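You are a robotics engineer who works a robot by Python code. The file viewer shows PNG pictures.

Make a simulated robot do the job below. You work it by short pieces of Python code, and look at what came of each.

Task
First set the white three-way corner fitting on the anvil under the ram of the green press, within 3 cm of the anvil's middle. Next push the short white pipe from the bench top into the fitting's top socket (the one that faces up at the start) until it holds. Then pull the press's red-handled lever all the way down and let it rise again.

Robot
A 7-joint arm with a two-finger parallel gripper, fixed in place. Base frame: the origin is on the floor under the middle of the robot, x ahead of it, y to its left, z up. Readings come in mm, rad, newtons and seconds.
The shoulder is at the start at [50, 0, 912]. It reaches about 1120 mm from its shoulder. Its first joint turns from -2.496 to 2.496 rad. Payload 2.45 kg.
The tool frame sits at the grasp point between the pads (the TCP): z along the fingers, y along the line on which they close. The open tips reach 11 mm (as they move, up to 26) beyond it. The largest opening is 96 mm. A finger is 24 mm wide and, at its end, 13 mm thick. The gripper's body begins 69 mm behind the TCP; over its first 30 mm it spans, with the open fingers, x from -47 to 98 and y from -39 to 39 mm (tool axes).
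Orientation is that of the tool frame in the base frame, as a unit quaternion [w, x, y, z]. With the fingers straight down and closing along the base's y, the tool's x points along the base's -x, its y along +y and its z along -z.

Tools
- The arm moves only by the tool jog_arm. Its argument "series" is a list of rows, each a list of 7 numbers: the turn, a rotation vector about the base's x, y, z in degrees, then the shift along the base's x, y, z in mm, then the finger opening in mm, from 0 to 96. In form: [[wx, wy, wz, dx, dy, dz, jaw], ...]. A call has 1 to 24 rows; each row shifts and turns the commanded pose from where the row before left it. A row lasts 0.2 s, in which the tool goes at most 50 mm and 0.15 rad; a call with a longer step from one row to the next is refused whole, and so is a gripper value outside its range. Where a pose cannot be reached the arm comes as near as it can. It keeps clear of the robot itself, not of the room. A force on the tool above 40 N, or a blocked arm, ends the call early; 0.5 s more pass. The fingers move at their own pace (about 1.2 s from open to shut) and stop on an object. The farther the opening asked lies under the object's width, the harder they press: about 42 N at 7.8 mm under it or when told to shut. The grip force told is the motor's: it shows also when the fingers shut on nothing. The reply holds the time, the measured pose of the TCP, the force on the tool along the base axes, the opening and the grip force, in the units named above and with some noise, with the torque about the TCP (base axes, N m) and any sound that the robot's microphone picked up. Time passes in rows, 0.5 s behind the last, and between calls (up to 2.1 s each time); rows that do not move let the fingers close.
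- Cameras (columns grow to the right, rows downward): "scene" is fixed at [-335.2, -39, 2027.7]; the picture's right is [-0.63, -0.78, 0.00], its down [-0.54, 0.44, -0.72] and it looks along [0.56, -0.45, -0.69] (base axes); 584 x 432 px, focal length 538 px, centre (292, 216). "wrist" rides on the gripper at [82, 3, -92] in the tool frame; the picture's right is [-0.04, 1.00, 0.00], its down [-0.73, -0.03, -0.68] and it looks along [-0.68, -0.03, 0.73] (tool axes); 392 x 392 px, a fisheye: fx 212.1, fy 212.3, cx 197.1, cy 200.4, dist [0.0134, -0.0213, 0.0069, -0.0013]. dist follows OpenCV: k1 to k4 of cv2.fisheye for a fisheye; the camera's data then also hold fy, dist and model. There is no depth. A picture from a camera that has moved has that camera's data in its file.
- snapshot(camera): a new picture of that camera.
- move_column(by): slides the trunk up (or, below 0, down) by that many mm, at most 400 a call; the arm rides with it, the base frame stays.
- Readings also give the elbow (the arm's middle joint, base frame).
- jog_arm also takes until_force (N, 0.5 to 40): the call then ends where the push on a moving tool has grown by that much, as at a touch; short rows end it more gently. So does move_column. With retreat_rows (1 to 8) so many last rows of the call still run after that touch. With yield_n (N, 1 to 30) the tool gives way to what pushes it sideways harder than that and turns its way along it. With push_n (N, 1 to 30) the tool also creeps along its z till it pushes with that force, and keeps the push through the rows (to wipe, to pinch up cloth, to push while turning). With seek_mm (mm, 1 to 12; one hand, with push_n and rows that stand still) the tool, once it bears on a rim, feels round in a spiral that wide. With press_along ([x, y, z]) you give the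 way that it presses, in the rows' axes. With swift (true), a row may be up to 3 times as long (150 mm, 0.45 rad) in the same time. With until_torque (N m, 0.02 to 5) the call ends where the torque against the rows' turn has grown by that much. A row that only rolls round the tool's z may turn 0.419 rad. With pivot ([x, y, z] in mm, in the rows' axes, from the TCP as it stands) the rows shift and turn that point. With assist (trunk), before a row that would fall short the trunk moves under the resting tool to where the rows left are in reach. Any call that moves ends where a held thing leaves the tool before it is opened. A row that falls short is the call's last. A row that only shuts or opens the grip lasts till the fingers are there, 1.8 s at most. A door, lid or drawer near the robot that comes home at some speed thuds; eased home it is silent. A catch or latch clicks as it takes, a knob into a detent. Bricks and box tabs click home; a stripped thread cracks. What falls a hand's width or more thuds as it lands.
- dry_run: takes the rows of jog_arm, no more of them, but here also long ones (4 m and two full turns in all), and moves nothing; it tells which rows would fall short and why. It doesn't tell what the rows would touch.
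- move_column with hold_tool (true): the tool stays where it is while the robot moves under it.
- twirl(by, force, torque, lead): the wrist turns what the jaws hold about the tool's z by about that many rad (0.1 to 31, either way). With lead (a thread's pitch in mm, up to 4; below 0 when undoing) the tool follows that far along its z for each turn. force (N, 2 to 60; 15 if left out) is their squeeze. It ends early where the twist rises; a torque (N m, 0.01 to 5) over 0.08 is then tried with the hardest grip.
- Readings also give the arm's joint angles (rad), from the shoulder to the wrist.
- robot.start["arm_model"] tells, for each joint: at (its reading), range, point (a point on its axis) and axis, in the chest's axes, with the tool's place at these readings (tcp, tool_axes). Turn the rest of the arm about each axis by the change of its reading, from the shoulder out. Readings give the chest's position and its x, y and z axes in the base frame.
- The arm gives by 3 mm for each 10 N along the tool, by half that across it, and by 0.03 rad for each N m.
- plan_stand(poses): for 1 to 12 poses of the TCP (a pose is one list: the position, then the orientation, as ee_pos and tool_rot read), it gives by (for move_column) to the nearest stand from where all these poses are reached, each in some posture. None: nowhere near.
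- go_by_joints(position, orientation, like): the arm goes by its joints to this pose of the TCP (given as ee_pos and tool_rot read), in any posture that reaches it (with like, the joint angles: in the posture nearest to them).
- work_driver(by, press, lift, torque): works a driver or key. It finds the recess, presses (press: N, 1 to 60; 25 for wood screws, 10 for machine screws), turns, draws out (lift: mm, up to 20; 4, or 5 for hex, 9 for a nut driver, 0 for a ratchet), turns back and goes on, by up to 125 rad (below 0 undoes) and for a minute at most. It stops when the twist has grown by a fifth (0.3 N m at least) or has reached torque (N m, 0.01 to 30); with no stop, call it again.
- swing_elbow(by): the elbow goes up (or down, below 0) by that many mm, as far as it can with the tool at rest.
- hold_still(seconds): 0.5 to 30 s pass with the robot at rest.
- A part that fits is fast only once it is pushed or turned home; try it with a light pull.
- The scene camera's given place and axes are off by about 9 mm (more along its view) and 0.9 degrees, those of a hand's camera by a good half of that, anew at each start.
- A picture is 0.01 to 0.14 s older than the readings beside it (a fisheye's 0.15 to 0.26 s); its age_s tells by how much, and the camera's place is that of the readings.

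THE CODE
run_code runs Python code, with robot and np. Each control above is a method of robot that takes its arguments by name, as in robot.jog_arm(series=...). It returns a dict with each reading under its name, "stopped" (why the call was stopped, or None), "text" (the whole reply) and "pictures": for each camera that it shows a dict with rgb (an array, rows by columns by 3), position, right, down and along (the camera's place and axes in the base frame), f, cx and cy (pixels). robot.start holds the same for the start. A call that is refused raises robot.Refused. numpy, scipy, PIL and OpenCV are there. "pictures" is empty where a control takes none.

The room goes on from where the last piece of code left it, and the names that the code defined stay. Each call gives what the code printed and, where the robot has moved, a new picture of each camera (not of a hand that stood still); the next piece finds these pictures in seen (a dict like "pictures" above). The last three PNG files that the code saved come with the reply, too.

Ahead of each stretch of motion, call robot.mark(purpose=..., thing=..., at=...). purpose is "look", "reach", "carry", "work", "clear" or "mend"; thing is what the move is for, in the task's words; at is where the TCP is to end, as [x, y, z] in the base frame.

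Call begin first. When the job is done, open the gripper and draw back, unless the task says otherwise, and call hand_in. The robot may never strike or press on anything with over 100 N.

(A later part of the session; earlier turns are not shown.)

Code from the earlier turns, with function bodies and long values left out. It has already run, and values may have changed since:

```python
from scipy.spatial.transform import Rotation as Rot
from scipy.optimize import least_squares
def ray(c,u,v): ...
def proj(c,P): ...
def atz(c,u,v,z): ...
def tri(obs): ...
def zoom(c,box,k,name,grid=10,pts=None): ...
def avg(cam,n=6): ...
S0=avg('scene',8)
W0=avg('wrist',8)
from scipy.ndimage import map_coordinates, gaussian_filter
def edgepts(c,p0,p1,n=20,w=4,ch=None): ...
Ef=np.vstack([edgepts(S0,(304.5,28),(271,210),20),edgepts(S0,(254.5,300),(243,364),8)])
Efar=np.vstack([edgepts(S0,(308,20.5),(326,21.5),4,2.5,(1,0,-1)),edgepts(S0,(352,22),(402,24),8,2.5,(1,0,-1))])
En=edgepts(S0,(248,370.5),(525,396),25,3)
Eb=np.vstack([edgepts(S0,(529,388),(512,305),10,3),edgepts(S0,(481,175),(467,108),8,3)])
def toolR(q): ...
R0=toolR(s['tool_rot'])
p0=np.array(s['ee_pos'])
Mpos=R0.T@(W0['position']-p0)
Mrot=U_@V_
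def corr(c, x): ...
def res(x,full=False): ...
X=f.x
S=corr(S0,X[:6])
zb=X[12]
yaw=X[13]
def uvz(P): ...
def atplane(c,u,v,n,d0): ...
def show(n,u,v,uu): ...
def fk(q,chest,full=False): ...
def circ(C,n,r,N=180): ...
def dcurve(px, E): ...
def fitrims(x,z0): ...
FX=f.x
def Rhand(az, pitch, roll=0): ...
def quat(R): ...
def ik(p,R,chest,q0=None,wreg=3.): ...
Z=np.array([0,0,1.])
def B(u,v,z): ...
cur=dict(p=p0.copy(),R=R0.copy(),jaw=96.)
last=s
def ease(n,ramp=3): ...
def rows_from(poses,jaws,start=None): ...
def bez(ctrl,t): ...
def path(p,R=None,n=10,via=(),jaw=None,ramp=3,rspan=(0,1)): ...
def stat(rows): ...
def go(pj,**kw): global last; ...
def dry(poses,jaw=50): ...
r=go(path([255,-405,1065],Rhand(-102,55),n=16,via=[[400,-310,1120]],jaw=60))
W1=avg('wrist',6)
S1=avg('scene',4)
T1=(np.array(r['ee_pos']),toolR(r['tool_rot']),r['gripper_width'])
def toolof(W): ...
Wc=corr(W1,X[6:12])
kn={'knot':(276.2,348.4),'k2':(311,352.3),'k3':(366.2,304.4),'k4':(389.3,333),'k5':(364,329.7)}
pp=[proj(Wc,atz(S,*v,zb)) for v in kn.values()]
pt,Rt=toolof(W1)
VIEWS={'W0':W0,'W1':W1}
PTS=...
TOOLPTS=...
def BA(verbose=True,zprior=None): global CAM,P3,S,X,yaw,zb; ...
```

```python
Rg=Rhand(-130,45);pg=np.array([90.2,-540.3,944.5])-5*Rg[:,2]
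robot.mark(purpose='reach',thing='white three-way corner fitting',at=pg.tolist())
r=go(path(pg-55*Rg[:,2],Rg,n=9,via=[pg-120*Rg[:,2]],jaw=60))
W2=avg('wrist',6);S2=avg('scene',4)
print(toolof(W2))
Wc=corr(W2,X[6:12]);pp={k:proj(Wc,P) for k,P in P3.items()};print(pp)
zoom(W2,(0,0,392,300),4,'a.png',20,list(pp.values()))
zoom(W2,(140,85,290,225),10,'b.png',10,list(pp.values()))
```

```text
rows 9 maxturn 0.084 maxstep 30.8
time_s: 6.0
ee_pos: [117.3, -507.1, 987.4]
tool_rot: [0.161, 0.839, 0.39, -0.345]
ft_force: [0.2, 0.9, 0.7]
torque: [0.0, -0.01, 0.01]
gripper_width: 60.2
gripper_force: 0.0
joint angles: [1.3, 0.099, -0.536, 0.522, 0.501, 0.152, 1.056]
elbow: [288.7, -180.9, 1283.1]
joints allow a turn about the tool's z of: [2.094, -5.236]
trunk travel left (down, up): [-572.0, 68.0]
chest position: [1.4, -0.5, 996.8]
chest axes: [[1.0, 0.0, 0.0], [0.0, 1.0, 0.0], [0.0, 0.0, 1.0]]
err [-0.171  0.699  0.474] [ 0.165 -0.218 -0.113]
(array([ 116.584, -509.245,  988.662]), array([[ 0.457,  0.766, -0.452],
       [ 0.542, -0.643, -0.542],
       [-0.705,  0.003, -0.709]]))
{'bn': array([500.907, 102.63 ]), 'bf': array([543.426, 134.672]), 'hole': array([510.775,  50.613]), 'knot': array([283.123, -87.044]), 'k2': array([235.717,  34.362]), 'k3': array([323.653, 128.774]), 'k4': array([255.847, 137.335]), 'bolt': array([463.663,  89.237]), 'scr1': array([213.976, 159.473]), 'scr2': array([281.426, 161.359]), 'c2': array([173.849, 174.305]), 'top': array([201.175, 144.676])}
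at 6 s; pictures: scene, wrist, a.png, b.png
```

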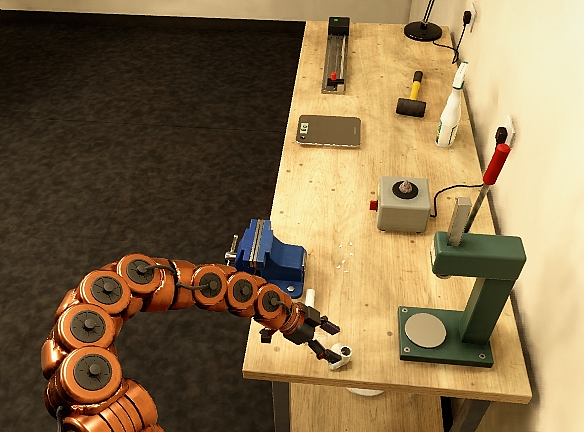

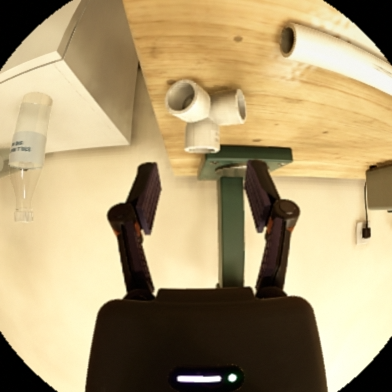

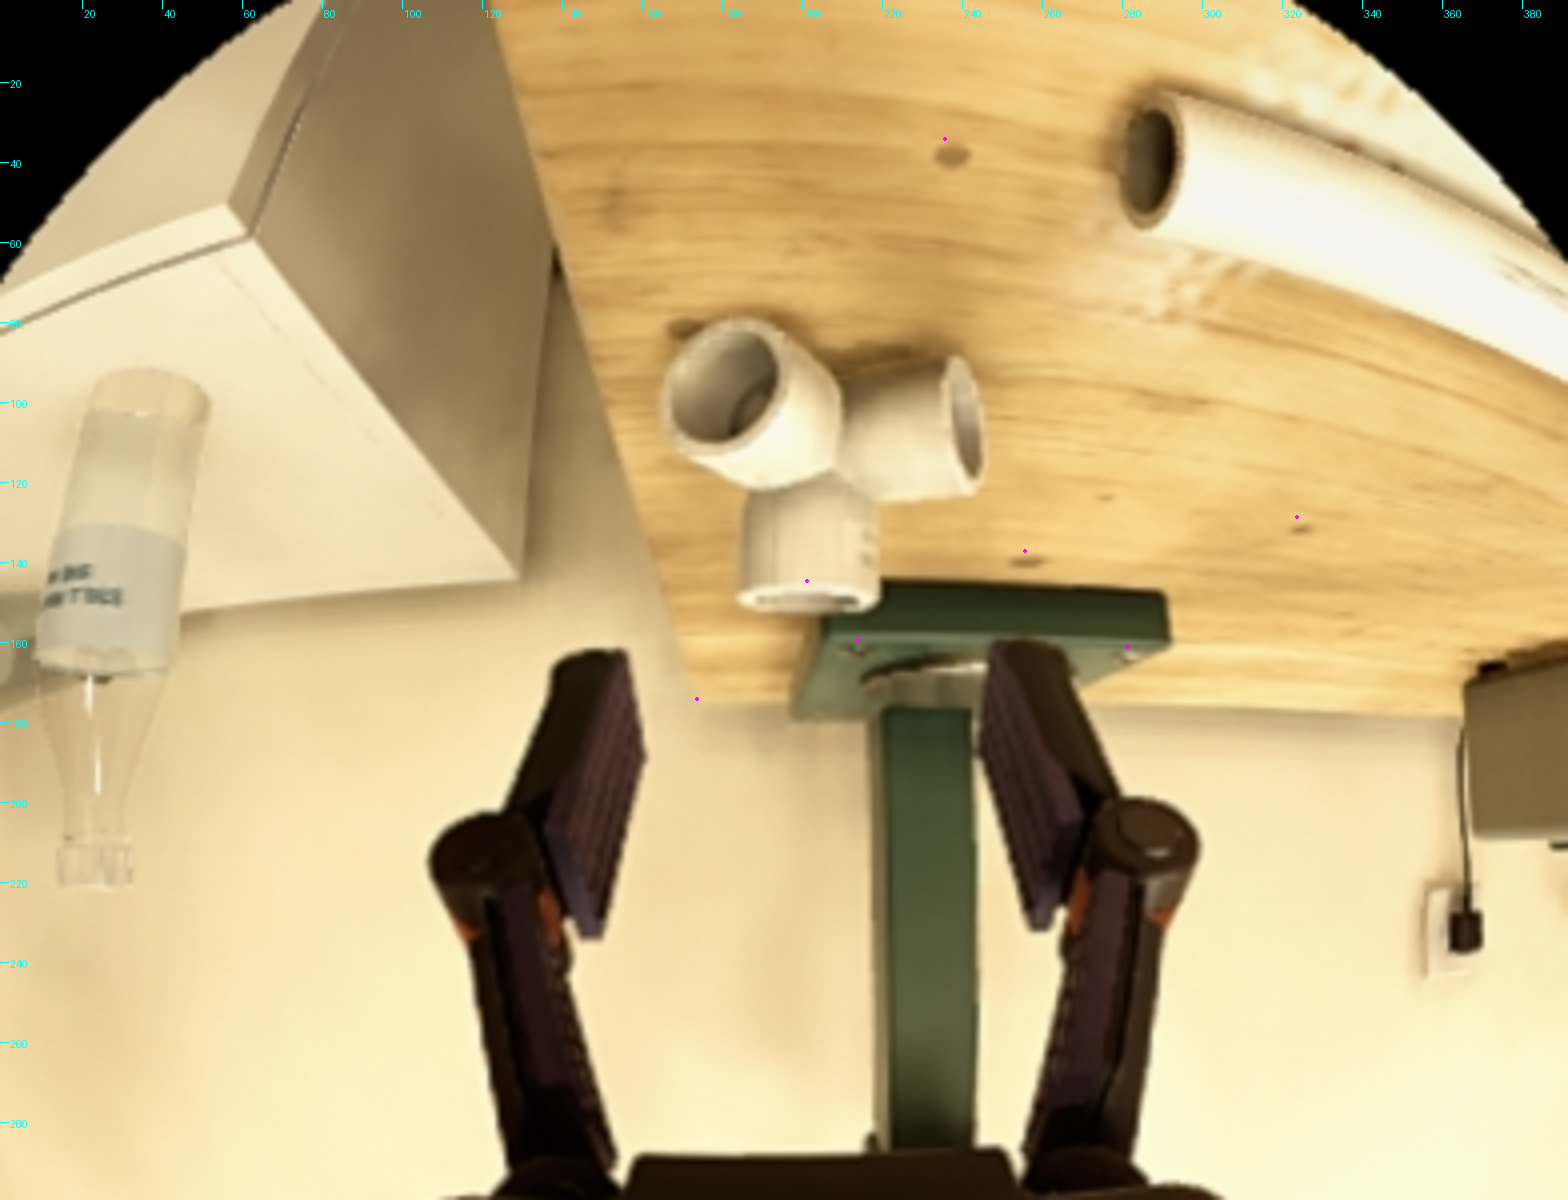

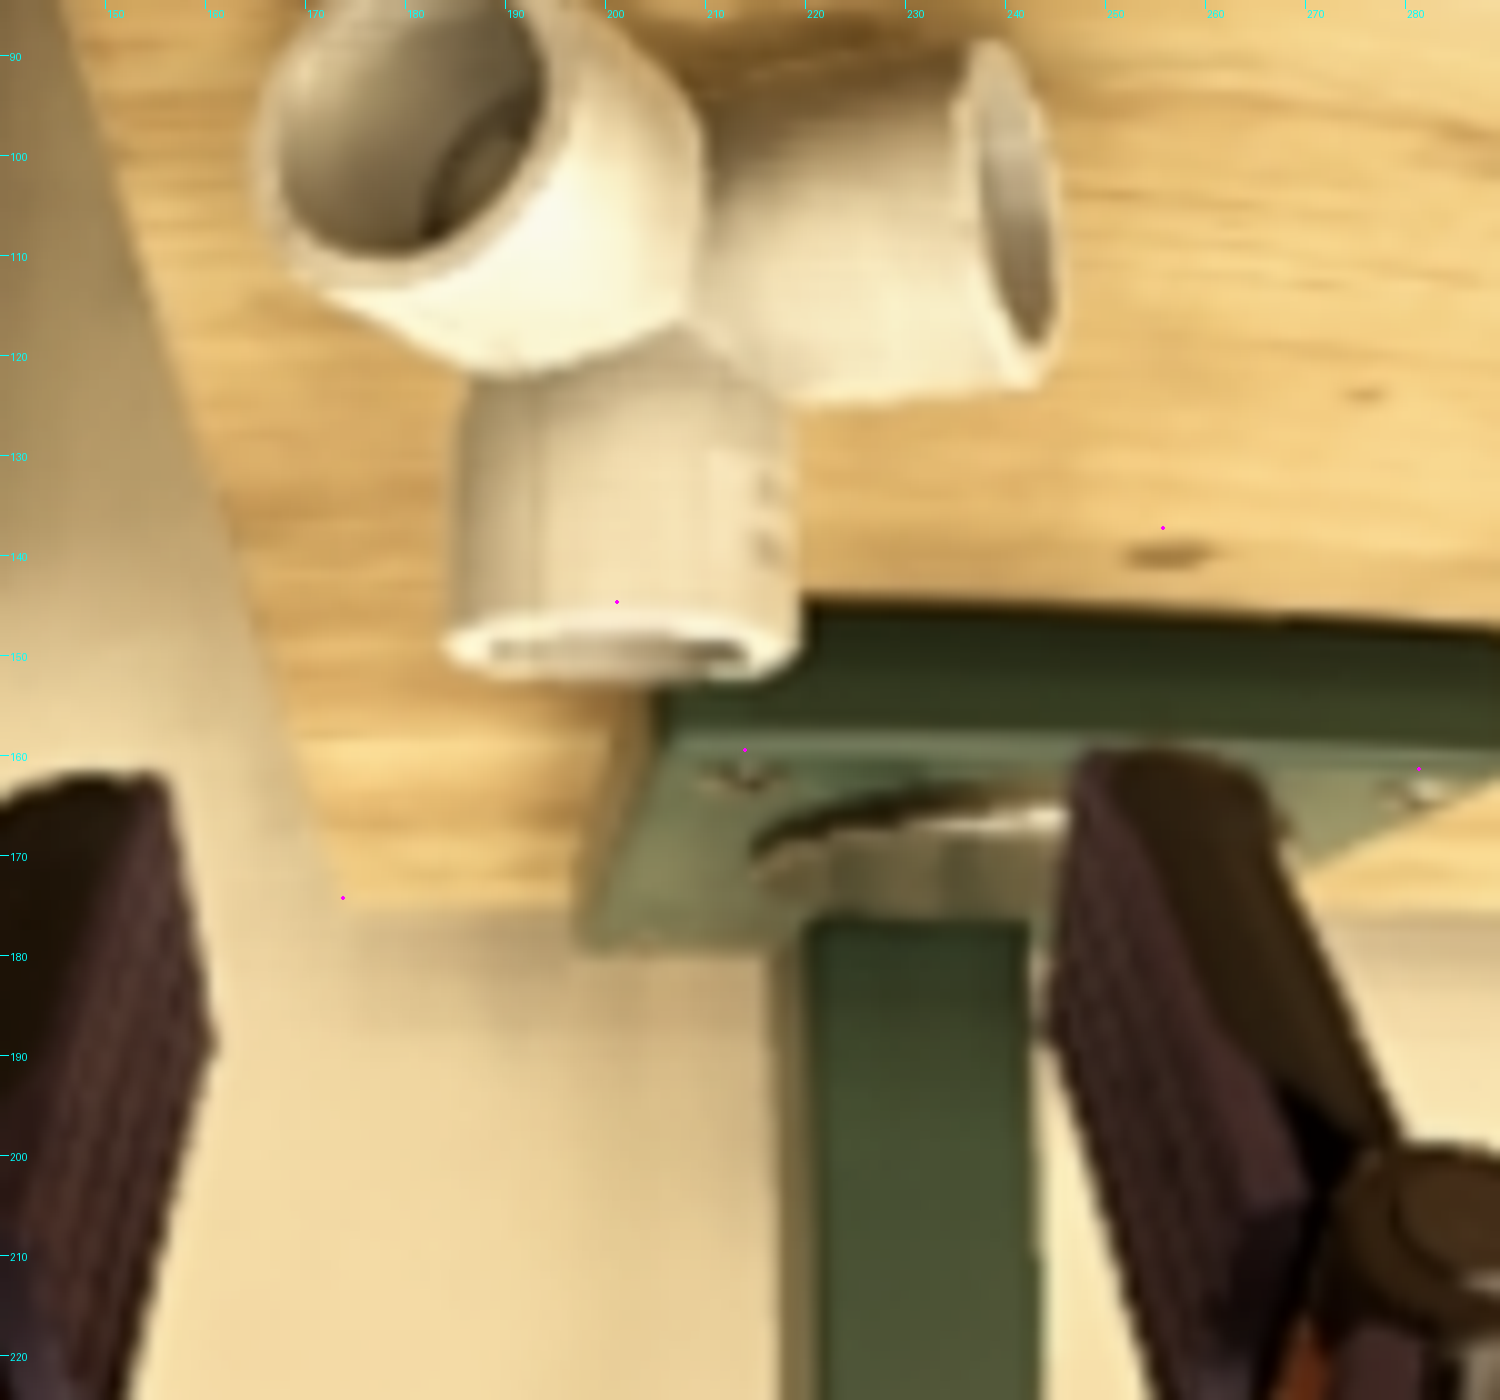

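```python
Mpos=np.array([82,3,-92.])
VIEWS['W2']=W2
for k,uv in dict(k2=(237.5,38.3),k3=(324.6,131.3),k4=(256.2,139.8),scr1=(213.8,162),scr2=(281.3,163.8),c2=(174,175.3),top=(201.6,149.3)).items():PTS[k][1]['W2']=uv
PTS['k5']=(0,{'S':(364,329.7),'W1':(160.5,145.8),'W2':(276,123.8)})
PTS['legA']=(None,{'S':(329.6,362.5),'W1':(114.7,121.3),'W2':(180.6,96.3)})
PTS['p1']=(None,{'S':(305.5,341.3),'W1':(163.7,104.5),'W2':(287,39.7)})
BA()
print(toolof(W2)[0],cur['p'])
# fitting rims
def rims(x,inner=False):
    cx,cy,a,R,L,Ri=x;C=np.array([cx,cy,zb+R]);A=np.array([np.cos(a),np.sin(a),0]);Bb=np.array([A[1],-A[0],0])
    return [circ(C+L*d,d,Ri if inner else R) for d in(Z,A,Bb)]
Eo=[[(183.7,149),(219.6,149),(201,152.8),(201,145.5)],[(164.6,100),(177,113.7),(197,93)],[(238,88.5),(245.7,112),(242.5,123),(235,100)]]
Ei=[[(188,149.5),(214.7,150)],[(167.3,100),(178,110.3),(194.2,93),(189,104.6)],[(243,119),(237.5,103),(245,112)]]
def rr(x):
    c=CAM['W2'];o=[dcurve(proj(c,r),np.array(e)) for r,e in zip(rims(x),Eo)]+[dcurve(proj(c,r),np.array(e)) for r,e in zip(rims(x,True),Ei)]
    for i,k in enumerate(['top','legA']):
        for v in('S','W1'):o.append(proj(CAM[v],rims(x)[i].mean(0))-PTS[k][1][v])
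    return np.concatenate(o)
f=least_squares(rr,[90,-540,1.25,14,35,10.7]);FX=f.x;print(FX,np.degrees(FX[2]),f.fun.round(1))
zoom(W2,(150,70,260,165),12,'b.png',10,np.vstack([proj(CAM['W2'],r)[::4] for r in rims(FX)+rims(FX,True)]))
pt,Rt=toolof(W2)
zoom(S2,(250,285,370,380),10,'a.png',10,[proj(S,pt+Rt@[x,y,21]) for x in(-12,12) for y in(-43,-30,30,43)]+[proj(S,CAM['W2']['position'])])
```

```text
S [-1.073 -0.01   0.33 ] [1.888 3.389 1.793] W [-0.052 -0.056 -0.443] [-2.518 -0.847 -5.642] sd [0.165 0.208 0.153] [0.769 0.658 0.972]
bench [ 899.039   -0.785  398.945 2198.551   84.034  733.978] 1.398103886911426 cost 20.851822198954096
bn [ 434.6 -443.2  943.9] [620.7   5.9 943.9] [ 0.2 -0.4 -0.3 -0.2  0.2 -0.3]
bf [ 542.6 -551.4  944.3] [773.6   6.  944.3] [-0.1 -0.4  0.1 -0.3]
hole [ 381.4 -504.   910.3] [626.1  86.6 910.3] [ 0.1  0.5 -0.2  0.1  0.1 -0. ]
knot [ 217.8 -438.3  899. ] [464.  155.8 899. ] [-0.1 -0.3 -0.1 -0.  -0. ]
k2 [ 156.9 -495.1  899. ] [461.1 239.  899. ] [-0.  -0.1 -0.  -0.1  0.   0.  -0. ]
k3 [ 171.6 -692.3  899. ] [611. 368. 899.] [-0.   0.2  0.3  0.1 -0.1  0.1 -0. ]
k4 [  76.  -676.2  899. ] [532.  424.3 899. ] [ 0.   0.1 -0.   0.1  0.1 -0.1  0. ]
bolt [ 320.2 -565.7  920.9] [626.5 173.4 920.9] [0.2 0.8 0.3 0.2]
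scr1 [  11.3 -660.4  924.5] [475.  458.9 924.5] [-0.1  0.4 -0.1  0.3  0.2 -0.1]
scr2 [  89.4 -738.7  925.3] [585.7 459.  925.3] [ 0.   0.1 -0.2  0.1  0.2 -0. ]
c2 [-235.  -801.9  899. ] [401.  733.1 899. ] [ 0.1 -0.4 -0.6 -0.4 -0.  -0.   0. ]
top [  90.4 -538.8  945.9] [445.  316.9 945.9] [-0.  -0.3 -0.4  0.2  0.1 -0.2]
k5 [ 122.1 -635.4  899. ] [535.7 362.8 899. ] [-0.1 -0.   0.3  0.3 -0.2 -0.1  0. ]
legA [ 102.2 -503.6  915.5] [428.4 283.7 915.5] [-0.   0.2  0.3  0.2 -0.1 -0. ]
p1 [ 183.4 -500.4  909.1] [483.6 224.  909.1] [ 0.  -0.2  0.2  0.3 -0.1 -0.1]
t0 [-0.3  0.2]; t1 [-0.1  0.4]; t2 [-0.4  0.3]; t3 [1.6 0.6]; t4 [ 1.  -0.3]; t5 [-1.5  0.7]; t6 [-0.9 -0.2]; [ 115.714 -508.798  988.729] [ 117.471 -507.799  986.926]
[  92.384 -537.608    1.319   14.406   33.842   11.724] 75.58742244908592 [ 1.3 -0.8 -1.8 -0.7 -0.5  0.6 -1.1  0.2  0.9  1.2 -0.3  0.2 -1.6 -0.3  0.6 -0.6  0.4  0.5 -1.4  1.  -1.  -1.   0.   0.5  0.7  0.8  0.2 -0.3]
at 6 s; pictures: b.png, a.png
```

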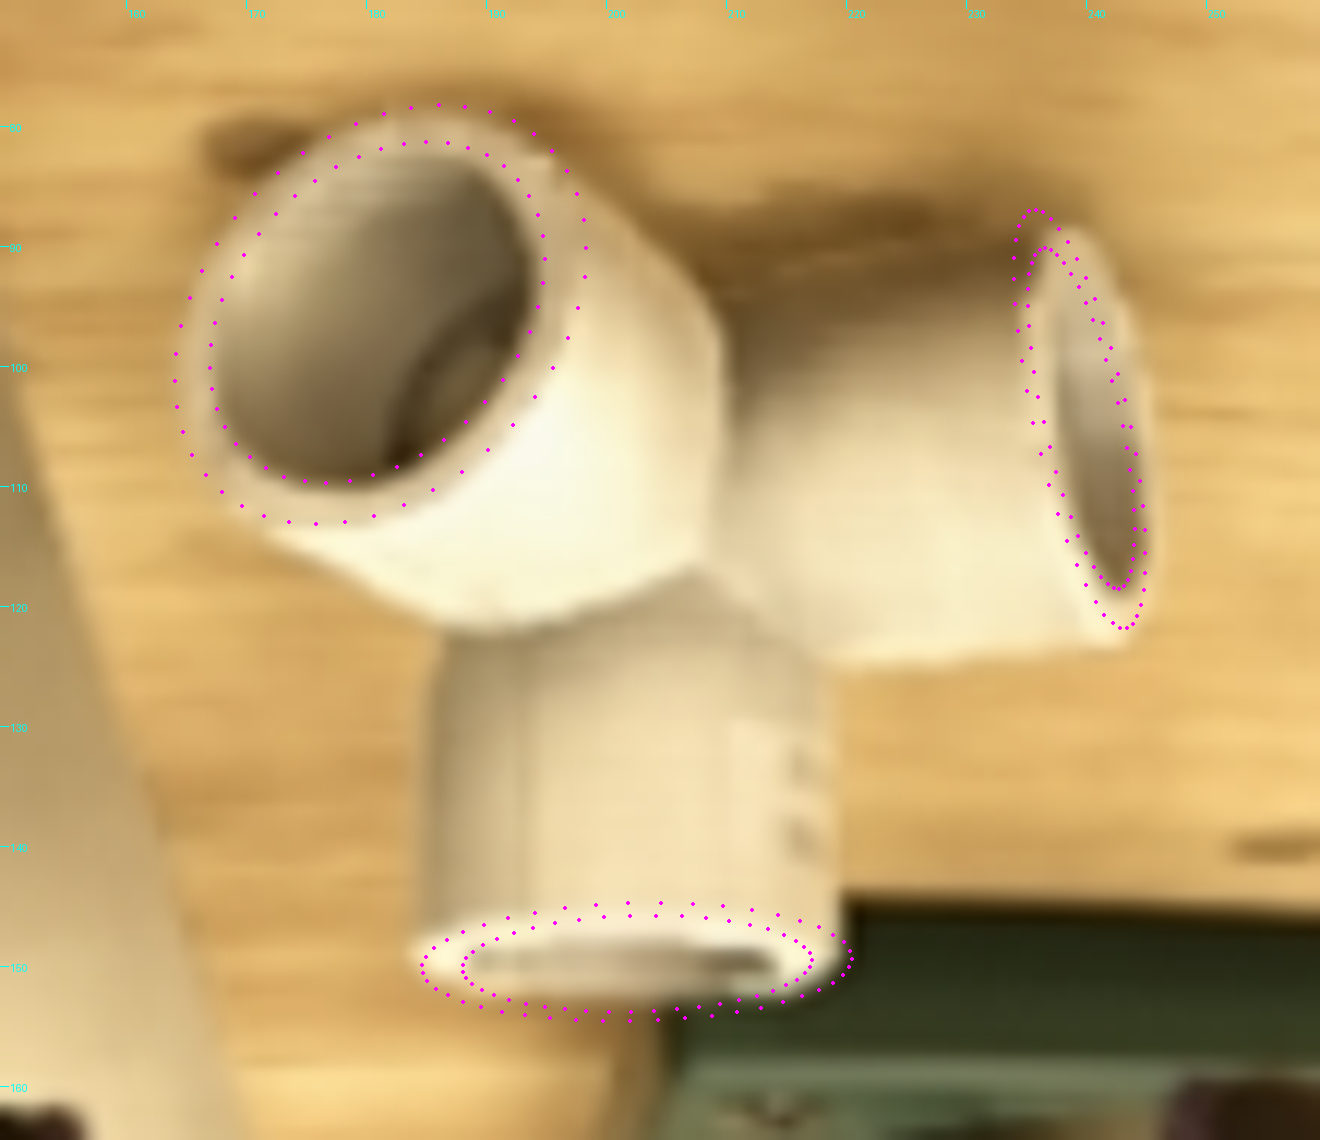

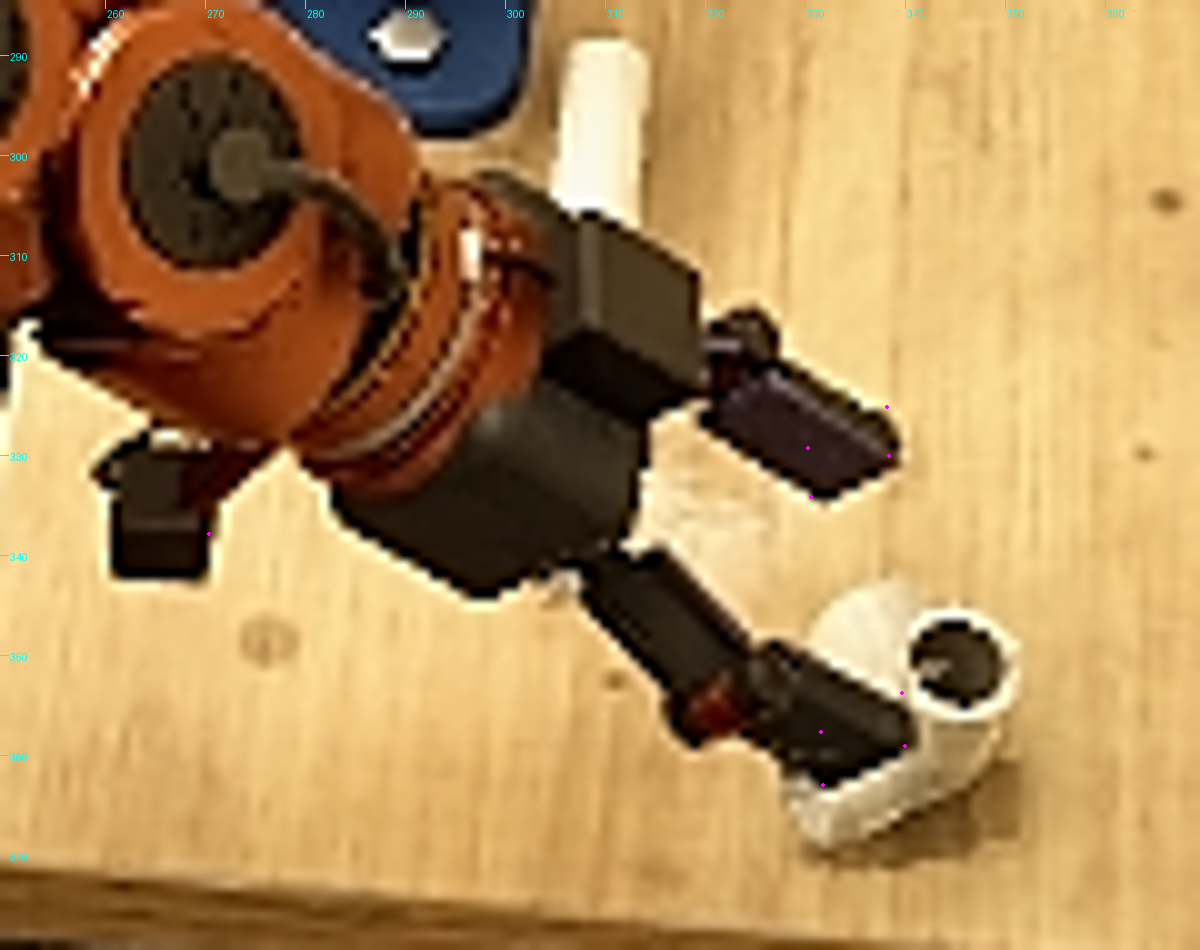

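```python
def frame6(x):
    a=x[5];A=np.array([np.cos(a),np.sin(a),0]);Bb=np.array([A[1],-A[0],0]);Rm=Rot.from_rotvec([x[3],x[4],0]).as_matrix()
    return np.array(x[:3]),[Rm@d for d in(Z,A,Bb)]
def rims6(x,inner=False):
    C,D=frame6(x);R,L,Ri=x[6:9]
    return [circ(C+L*d,d,Ri if inner else R) for d in D]
Eo=[[(183.7,149),(219.6,149),(201,152.8),(201,145.5)],[(164.6,100),(177,113.7),(197,93),(185,79)],[(238,88.5),(245.7,112),(242.5,123),(235,100)]]
def rr(x):
    c=CAM['W2'];o=[dcurve(proj(c,r),np.array(e)) for r,e in zip(rims6(x),Eo)]+[dcurve(proj(c,r),np.array(e)) for r,e in zip(rims6(x,True),Ei)]
    for i,k in enumerate(['top','legA']):
        for v in('S','W1'):o.append(proj(CAM[v],rims6(x)[i].mean(0))-PTS[k][1][v])
    o.append(proj(CAM['W1'],rims6(x)[2].mean(0))-[141.5,131.5])
    return np.concatenate(o)
f=least_squares(rr,[90,-540,913,0,0,1.25,14,35,10.7]);F6=f.x;print(F6,np.degrees(F6[3:6]),f.fun.round(1));print(frame6(F6),[r.mean(0) for r in rims6(F6)])
zoom(W2,(150,70,260,165),12,'b.png',10,np.vstack([proj(CAM['W2'],r)[::4] for r in rims6(F6)+rims6(F6,True)]))
zoom(W1,(100,105,155,160),20,'a.png',10,np.vstack([proj(CAM['W1'],r)[::4] for r in rims6(F6)+rims6(F6,True)]))
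```

```text
[  93.934 -536.926  912.722    0.037   -0.092    1.34    14.023   33.793   11.178] [ 2.136 -5.267 76.799] [ 0.6  0.9  0.3  0.4 -0.  -0.2 -0.7 -0.3 -0.5 -0.2  0.2  0.1 -0.  -0.3  0.3  0.1  0.1  0.1 -0.2 -1.   0.  -0.3 -0.4 -0.5  0.2  0.3  0.5  0.2 -0.
 -0.2 -0.5]
(array([  93.934, -536.926,  912.722]), [array([-0.092, -0.037,  0.995]), array([0.226, 0.973, 0.057]), array([ 0.97 , -0.23 ,  0.081])]) [array([  90.833, -538.184,  946.349]), array([ 101.562, -504.062,  914.655]), array([ 126.709, -544.694,  915.455])]
at 6 s; pictures: b.png, a.png
```

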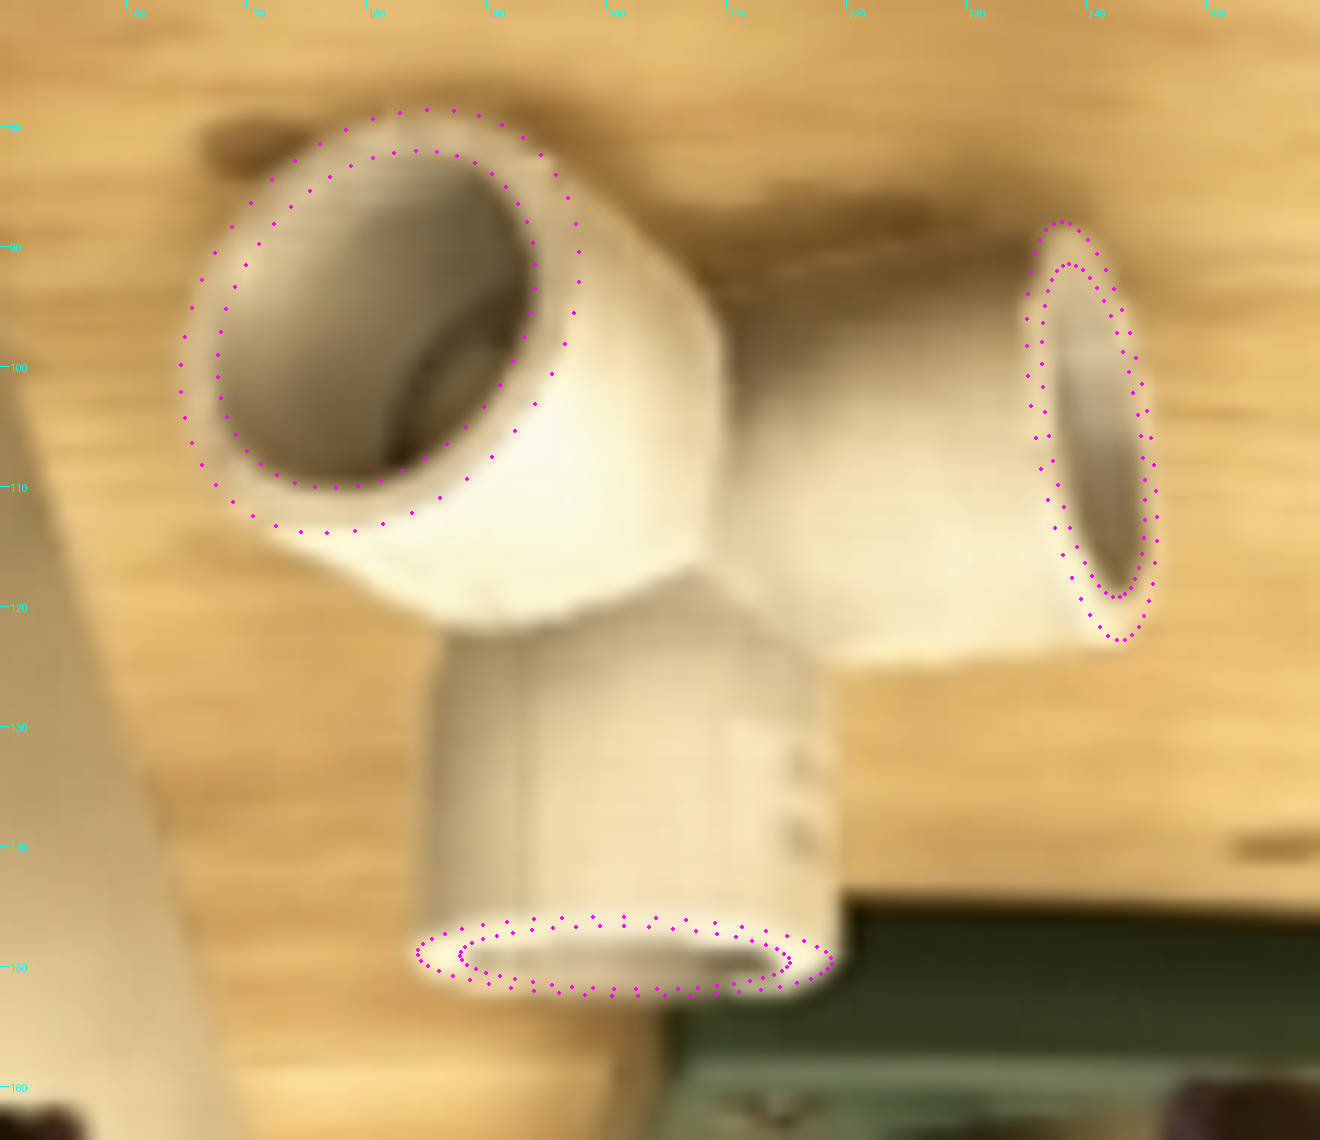

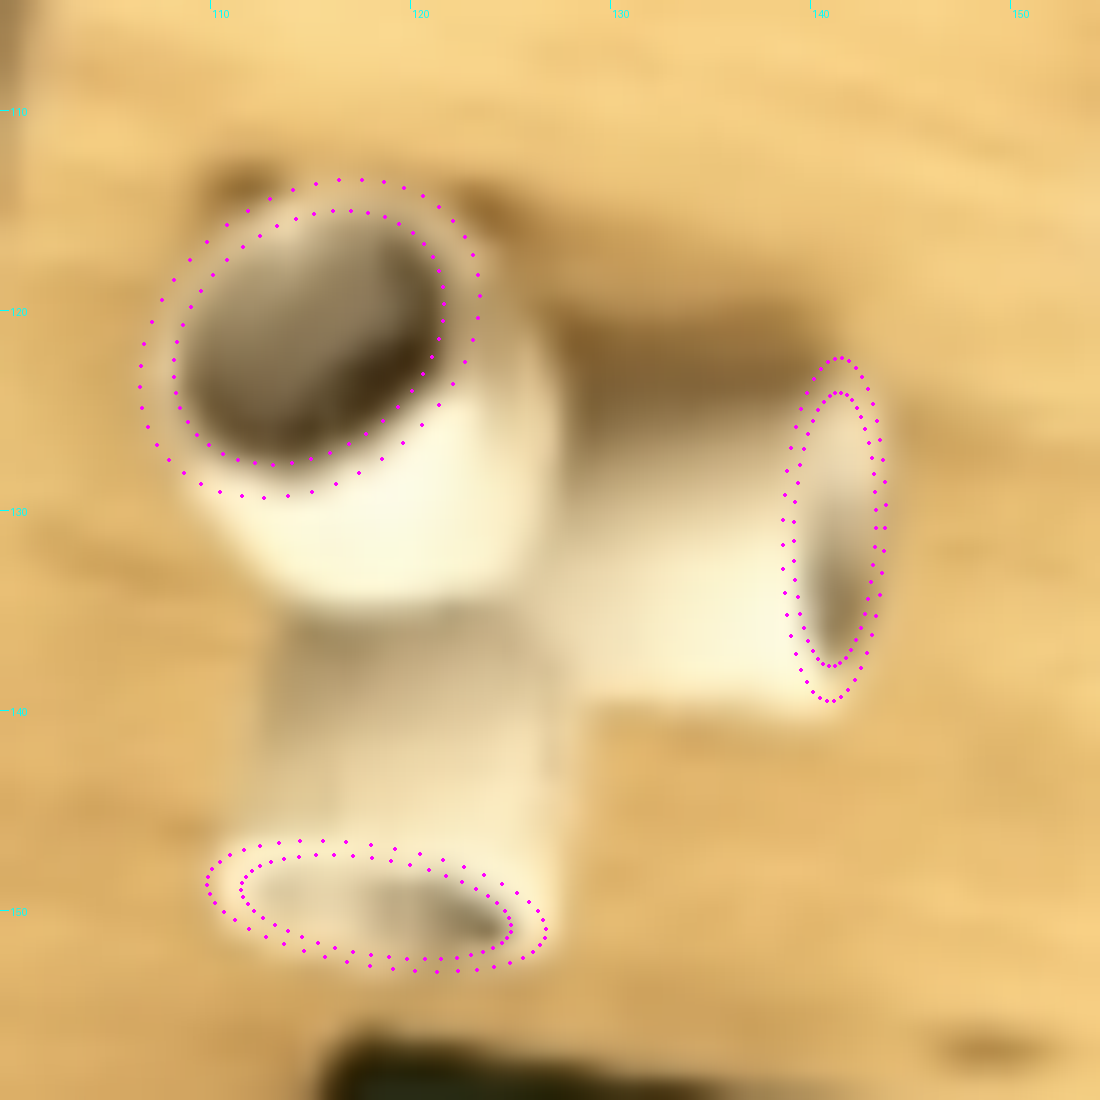

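```python
OFF=np.array([1.,1.3,-.7])   # commanded minus camera-derived
Rg=Rhand(-135,45);pg=np.array([90.9,-538.3,947.3])-5*Rg[:,2]+OFF
robot.mark(purpose='reach',thing='white three-way corner fitting',at=pg.tolist())
P,J=path(pg,Rg,n=6,jaw=46)
P+= [P[-1]]*2;J+=[46,22]
r=go((P,J))
W3=avg('wrist',4);S3=avg('scene',3);print(toolof(W3)[0],cur['p'])
zoom(W3,(110,90,300,260),7,'a.png',10,np.vstack([proj(corr(W3,X[6:12]),r)[::4] for r in rims6(F6)]))
```

```text
rows 8 maxturn 0.024 maxstep 13.8
time_s: 9.1
ee_pos: [92.8, -533.9, 950.4]
tool_rot: [0.144, 0.855, 0.354, -0.352]
ft_force: [0.6, -0.3, -0.3]
mean force: [-0.08, 0.04, 0.26]
torque: [0.0, 0.0, -0.02]
gripper_width: 27.8
gripper_force: 24.6
joint angles: [1.41, 0.141, -0.532, 0.492, 0.323, 0.15, 1.286]
elbow: [278.9, -231.5, 1261.9]
joints allow a turn about the tool's z of: [1.92, -5.236]
trunk travel left (down, up): [-572.0, 68.0]
chest position: [1.4, -0.6, 997.3]
chest axes: [[1.0, 0.0, 0.0], [0.0, 1.0, 0.0001], [0.0, -0.0001, 1.0]]
err [-1.6    0.6    0.264] [ 0.344 -0.104 -0.088]
[  95.384 -536.463  949.767] [  94.4   -534.5    950.136]
at 9 s; pictures: scene, wrist, a.png
```

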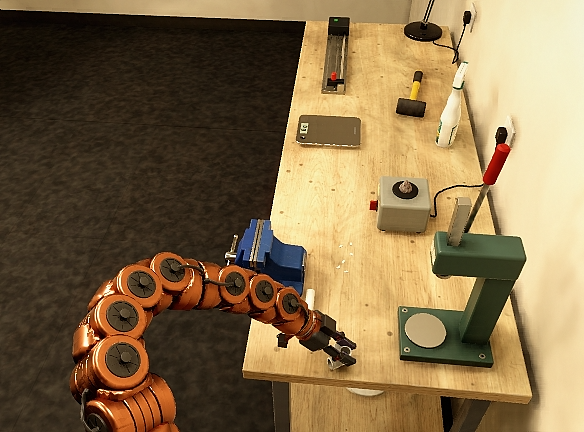

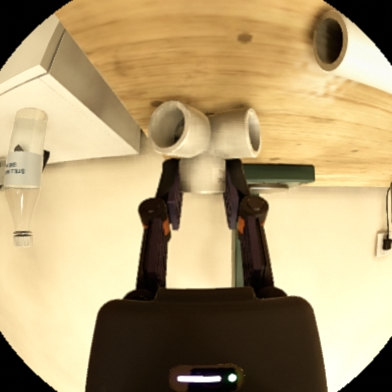

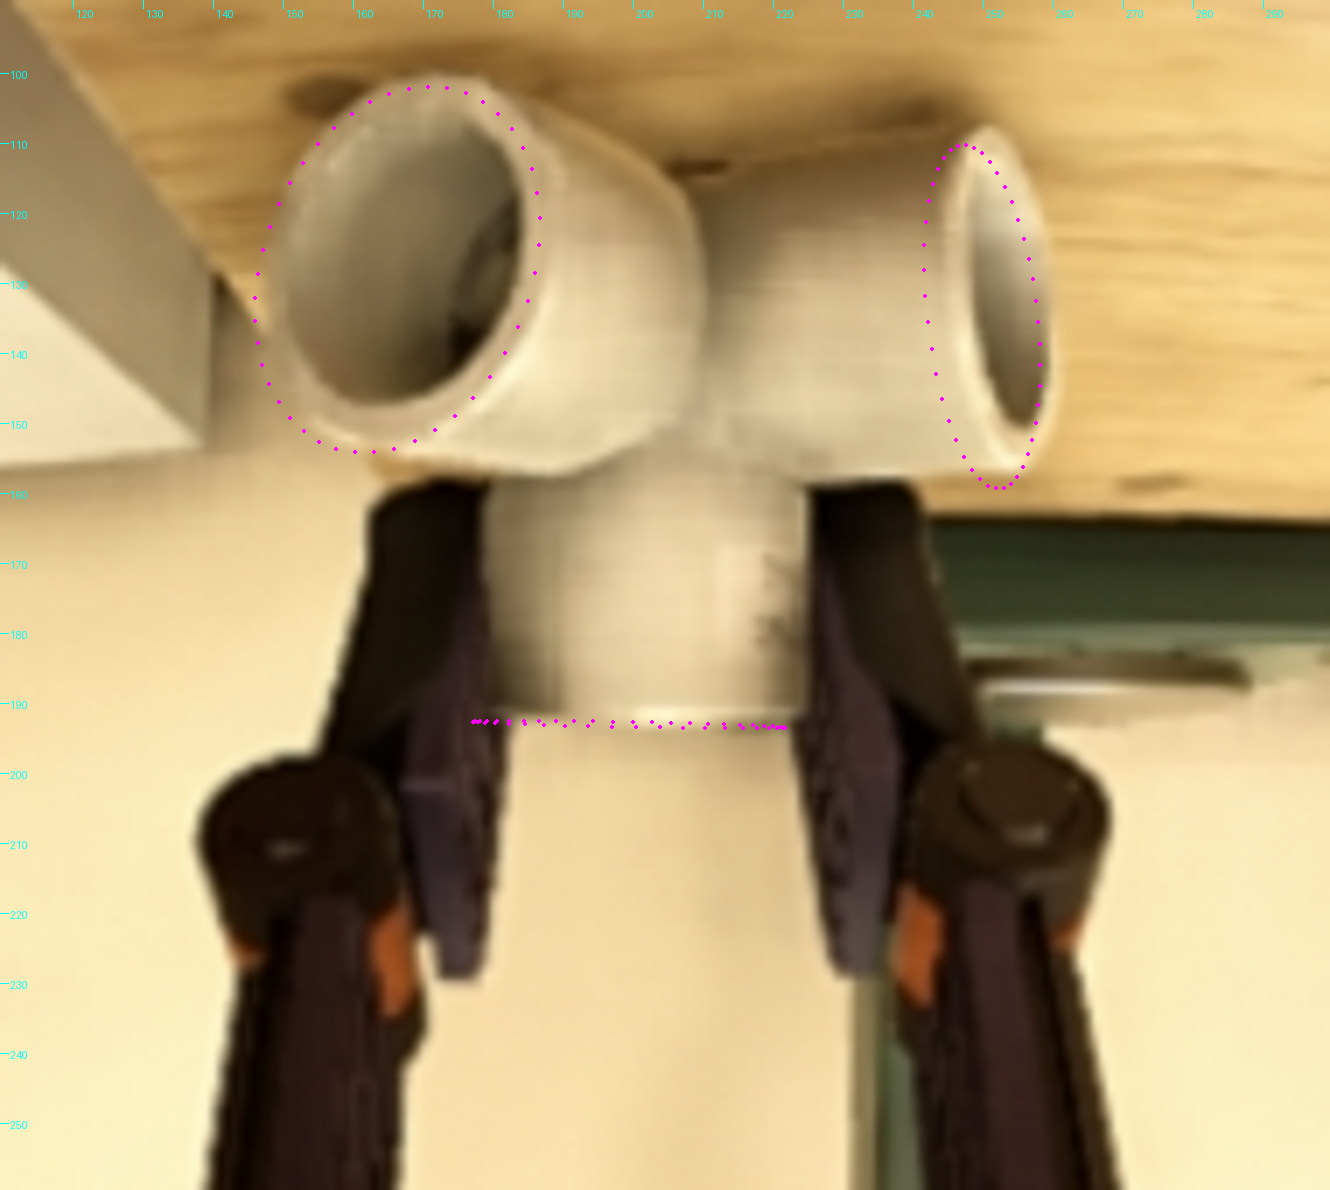

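```python
def fuse(W,pc,Rc,pe,Re):
    # average the three noisy poses (commanded, reading, camera's)
    p,R=toolof(W);pm=(p+pc+pe)/3;Rm=Rot.from_matrix([R,Re]).mean().as_matrix()
    d=dict(W);d['position']=pm+Rm@Mpos;d['right'],d['down'],d['along']=(Rm@Mrot).T;return d
def fz(W): return fuse(W,cur['p'],cur['R'],np.array(last['ee_pos']),toolR(last['tool_rot']))
VIEWS['W0']=fuse(W0,p0,R0,p0,R0)
VIEWS['W1']=fuse(W1,np.array([255,-405,1065]),None,T1[0],T1[1])
VIEWS['W2']=fuse(W2,np.array([117.47,-507.8,986.93]),None,np.array([117.3,-507.1,987.4]),toolR([0.161,0.839,0.39,-0.345]))
VIEWS['W3']=fz(W3)
def blob(c,uv,rx=4,ry=3):
    g=gaussian_filter(c['rgb'].mean(2),.6);u,v=uv
    for it in range(4):
        ys,xs=np.mgrid[-ry:ry+.01:.25,-rx:rx+.01:.25];p=map_coordinates(g,[v+ys,u+xs],order=1)
        w=np.clip((np.percentile(p,70)+p.min())/2-p,0,None);u+=(w*xs).sum()/w.sum();v+=(w*ys).sum()/w.sum()
    return (round(u,2),round(v,2))
Wc=corr(VIEWS['W3'],X[6:12])
for k,rx,ry in [('k2',11,8),('k3',6,3),('k4',8,3),('k5',5,3)]:
    b=blob(W3,proj(Wc,P3[k]),rx,ry);print(k,proj(Wc,P3[k]),b);PTS[k][1]['W3']=b
zoom(W3,(220,0,392,200),7,'a.png',10,[PTS[k][1]['W3'] for k in('k2','k3','k4','k5')]+[proj(Wc,P3['p1'])])
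BA()
# anvil
g=S0['rgb'][:,:,0];Ea=[]
for t in np.linspace(0,2*np.pi,24,endpoint=False):
    ss=np.arange(13,24,.1);pr=map_coordinates(g,[329.5+ss*np.sin(t),425+ss*np.cos(t)],order=3);i=np.argmin(np.gradient(gaussian_filter(pr,3)));Ea.append((425+ss[i]*np.cos(t),329.5+ss[i]*np.sin(t)))
Ea=np.array(Ea)
def ra(x):
    c=circ(x[:3],Z,x[3])
    return np.r_[dcurve(proj(S,c),Ea),dcurve(proj(CAM['W1'],c),np.array([(119.7,178.3),(134,173.6)])),dcurve(proj(CAM['W2'],c),np.array([(214.8,171.6),(243,167)])),dcurve(proj(CAM['W3'],c),np.array([(288.3,190),(265,188.6)]))]
f=least_squares(ra,[20,-730,931,48],loss='soft_l1');AN=f.x;print(AN,uvz(AN[:3]),f.fun.round(1))
print('screw mid u',(uvz(P3['scr1'])+uvz(P3['scr2']))/2)
Eo3=[[(179.5,192),(224.7,192),(202,193.5),(202,190.7)],[(146.3,133),(172,100.2),(187.7,121),(162,152.7)],[(250.5,107.5),(254,156.5),(261.3,137),(244.6,128)]]
Ei3=[[],[(150.3,132),(163,147.3),(184,122),(178,139.5)],[(255.5,150.6),(248.3,128),(259.5,138)]]
def rr(x):
    c=CAM['W3'];x=np.r_[x,F6[6:]]
    return np.concatenate([dcurve(proj(c,r),np.array(e)) for r,e in zip(rims6(x),Eo3)]+[dcurve(proj(c,r),np.array(e)) for r,e in zip(rims6(x,True),Ei3) if len(e)]+[(x[:3]-F6[:3])/2])
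f=least_squares(rr,F6[:6]);F3=np.r_[f.x,F6[6:]];print(F3,np.degrees(F3[3:6]),f.fun.round(1),frame6(F3))
zoom(W3,(130,90,300,210),8,'b.png',10,np.vstack([proj(CAM['W3'],r)[::4] for r in rims6(F3)+[circ(AN[:3],Z,AN[3])]]))
```

```text
k2 [243.784  39.954] (np.float64(244.14), np.float64(37.88))
k3 [354.067 151.275] (np.float64(354.37), np.float64(150.58))
k4 [274.354 159.339] (np.float64(271.35), np.float64(165.76))
k5 [298.108 144.905] (np.float64(298.09), np.float64(143.97))
S [-1.086 -0.04   0.358] [1.525 3.799 3.04 ] W [-0.045  0.009 -0.399] [-2.747 -0.844 -5.348] sd [0.157 0.196 0.15 ] [0.724 0.647 0.926]
bench [ 898.79    -0.785  398.541 2195.219   82.993  732.128] 1.1355100975757264 cost 48.93214370074757
bn [ 434.7 -442.1  943.9] [619.9   5.1 943.9] [ 0.2 -0.4 -0.3 -0.2  0.2 -0.3]
bf [ 542.6 -550.2  944.1] [772.7   5.1 944.1] [-0.1 -0.3  0.1 -0.2]
hole [ 381.6 -502.8  910.4] [625.3  85.5 910.4] [ 0.   0.4 -0.2  0.1  0.1 -0. ]
knot [ 218.3 -437.3  898.8] [463.6 154.7 898.8] [-0.  -0.3 -0.1 -0.  -0. ]
k2 [ 157.6 -494.2  898.8] [461.  237.8 898.8] [ 0.  -0.2  0.1 -0.1  0.2  0.1 -0.2 -0.1 -0. ]
k3 [ 172.4 -690.6  898.8] [610.3 366.3 898.8] [-0.2  0.2  0.4 -0.  -0.   0.1 -0.2  0.3 -0.1]
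k4 [  75.5 -674.8  898.9] [530.6 423.6 898.9] [ 0.4  0.4 -0.5  0.2 -0.7  0.2  1.8 -6.4  0.3]
bolt [ 320.5 -564.5  920.8] [625.8 172.3 920.8] [0.2 0.7 0.3 0.2]
scr1 [  12.  -659.2  924. ] [474.7 457.5 924. ] [-0.1  0.4 -0.1  0.3  0.2 -0.1]
scr2 [  90.  -737.4  924.9] [585.2 457.6 924.9] [ 0.   0.1 -0.2  0.   0.2 -0. ]
c2 [-234.1 -800.3  898.8] [400.6 731.3 898.8] [ 0.1 -0.5 -0.7 -0.3 -0.   0.1 -0. ]
top [  91.1 -537.8  945.4] [444.8 315.7 945.4] [-0.  -0.4 -0.4  0.1  0.  -0.2]
k5 [ 122.9 -633.7  898.7] [535.1 361.1 898.7] [-0.3 -0.   0.4  0.2 -0.2 -0.2 -0.1  0.4 -0.1]
legA [ 102.8 -502.6  915.1] [428.2 282.6 915.1] [-0.   0.2  0.3  0.2 -0.1 -0. ]
p1 [ 184.  -499.3  908.9] [483.2 222.8 908.9] [-0.  -0.2  0.2  0.3 -0.1 -0.1]
t0 [-0.3  0.2]; t1 [-0.1  0.5]; t2 [-0.4  0.3]; t3 [1.5 0.6]; t4 [ 1.  -0.3]; t5 [-1.4  0.7]; t6 [-0.8 -0.2]; [  18.549 -729.397  931.04    47.857] [529.012 502.504 931.04 ] [ 0.1  0.1  0.   0.2  0.1  0.1 -0.2 -0.1  0.1  0.3  0.1  0.3  0.3  0.2 -0.4 -0.4 -0.3 -0.1  0.2 -0.  -0.2 -0.   0.   0.  -1.   0.2 -0.1 -0.6  0.4
 -0. ]
screw mid u [529.918 457.568 924.441]
[  95.522 -534.578  912.183    0.062   -0.089    1.345   14.023   33.793   11.178] [ 3.581 -5.082 77.075] [-0.2 -0.  -1.1 -0.6  0.5 -0.5 -0.9 -0.6 -0.5  0.2  0.3  0.2  0.2 -0.4  0.3  0.3 -1.  -1.6 -0.2  0.8  1.2 -0.3] (array([  95.522, -534.578,  912.183]), [array([-0.089, -0.062,  0.994]), array([0.22 , 0.972, 0.081]), array([ 0.971, -0.226,  0.072])])
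at 9 s; pictures: a.png, b.png
```

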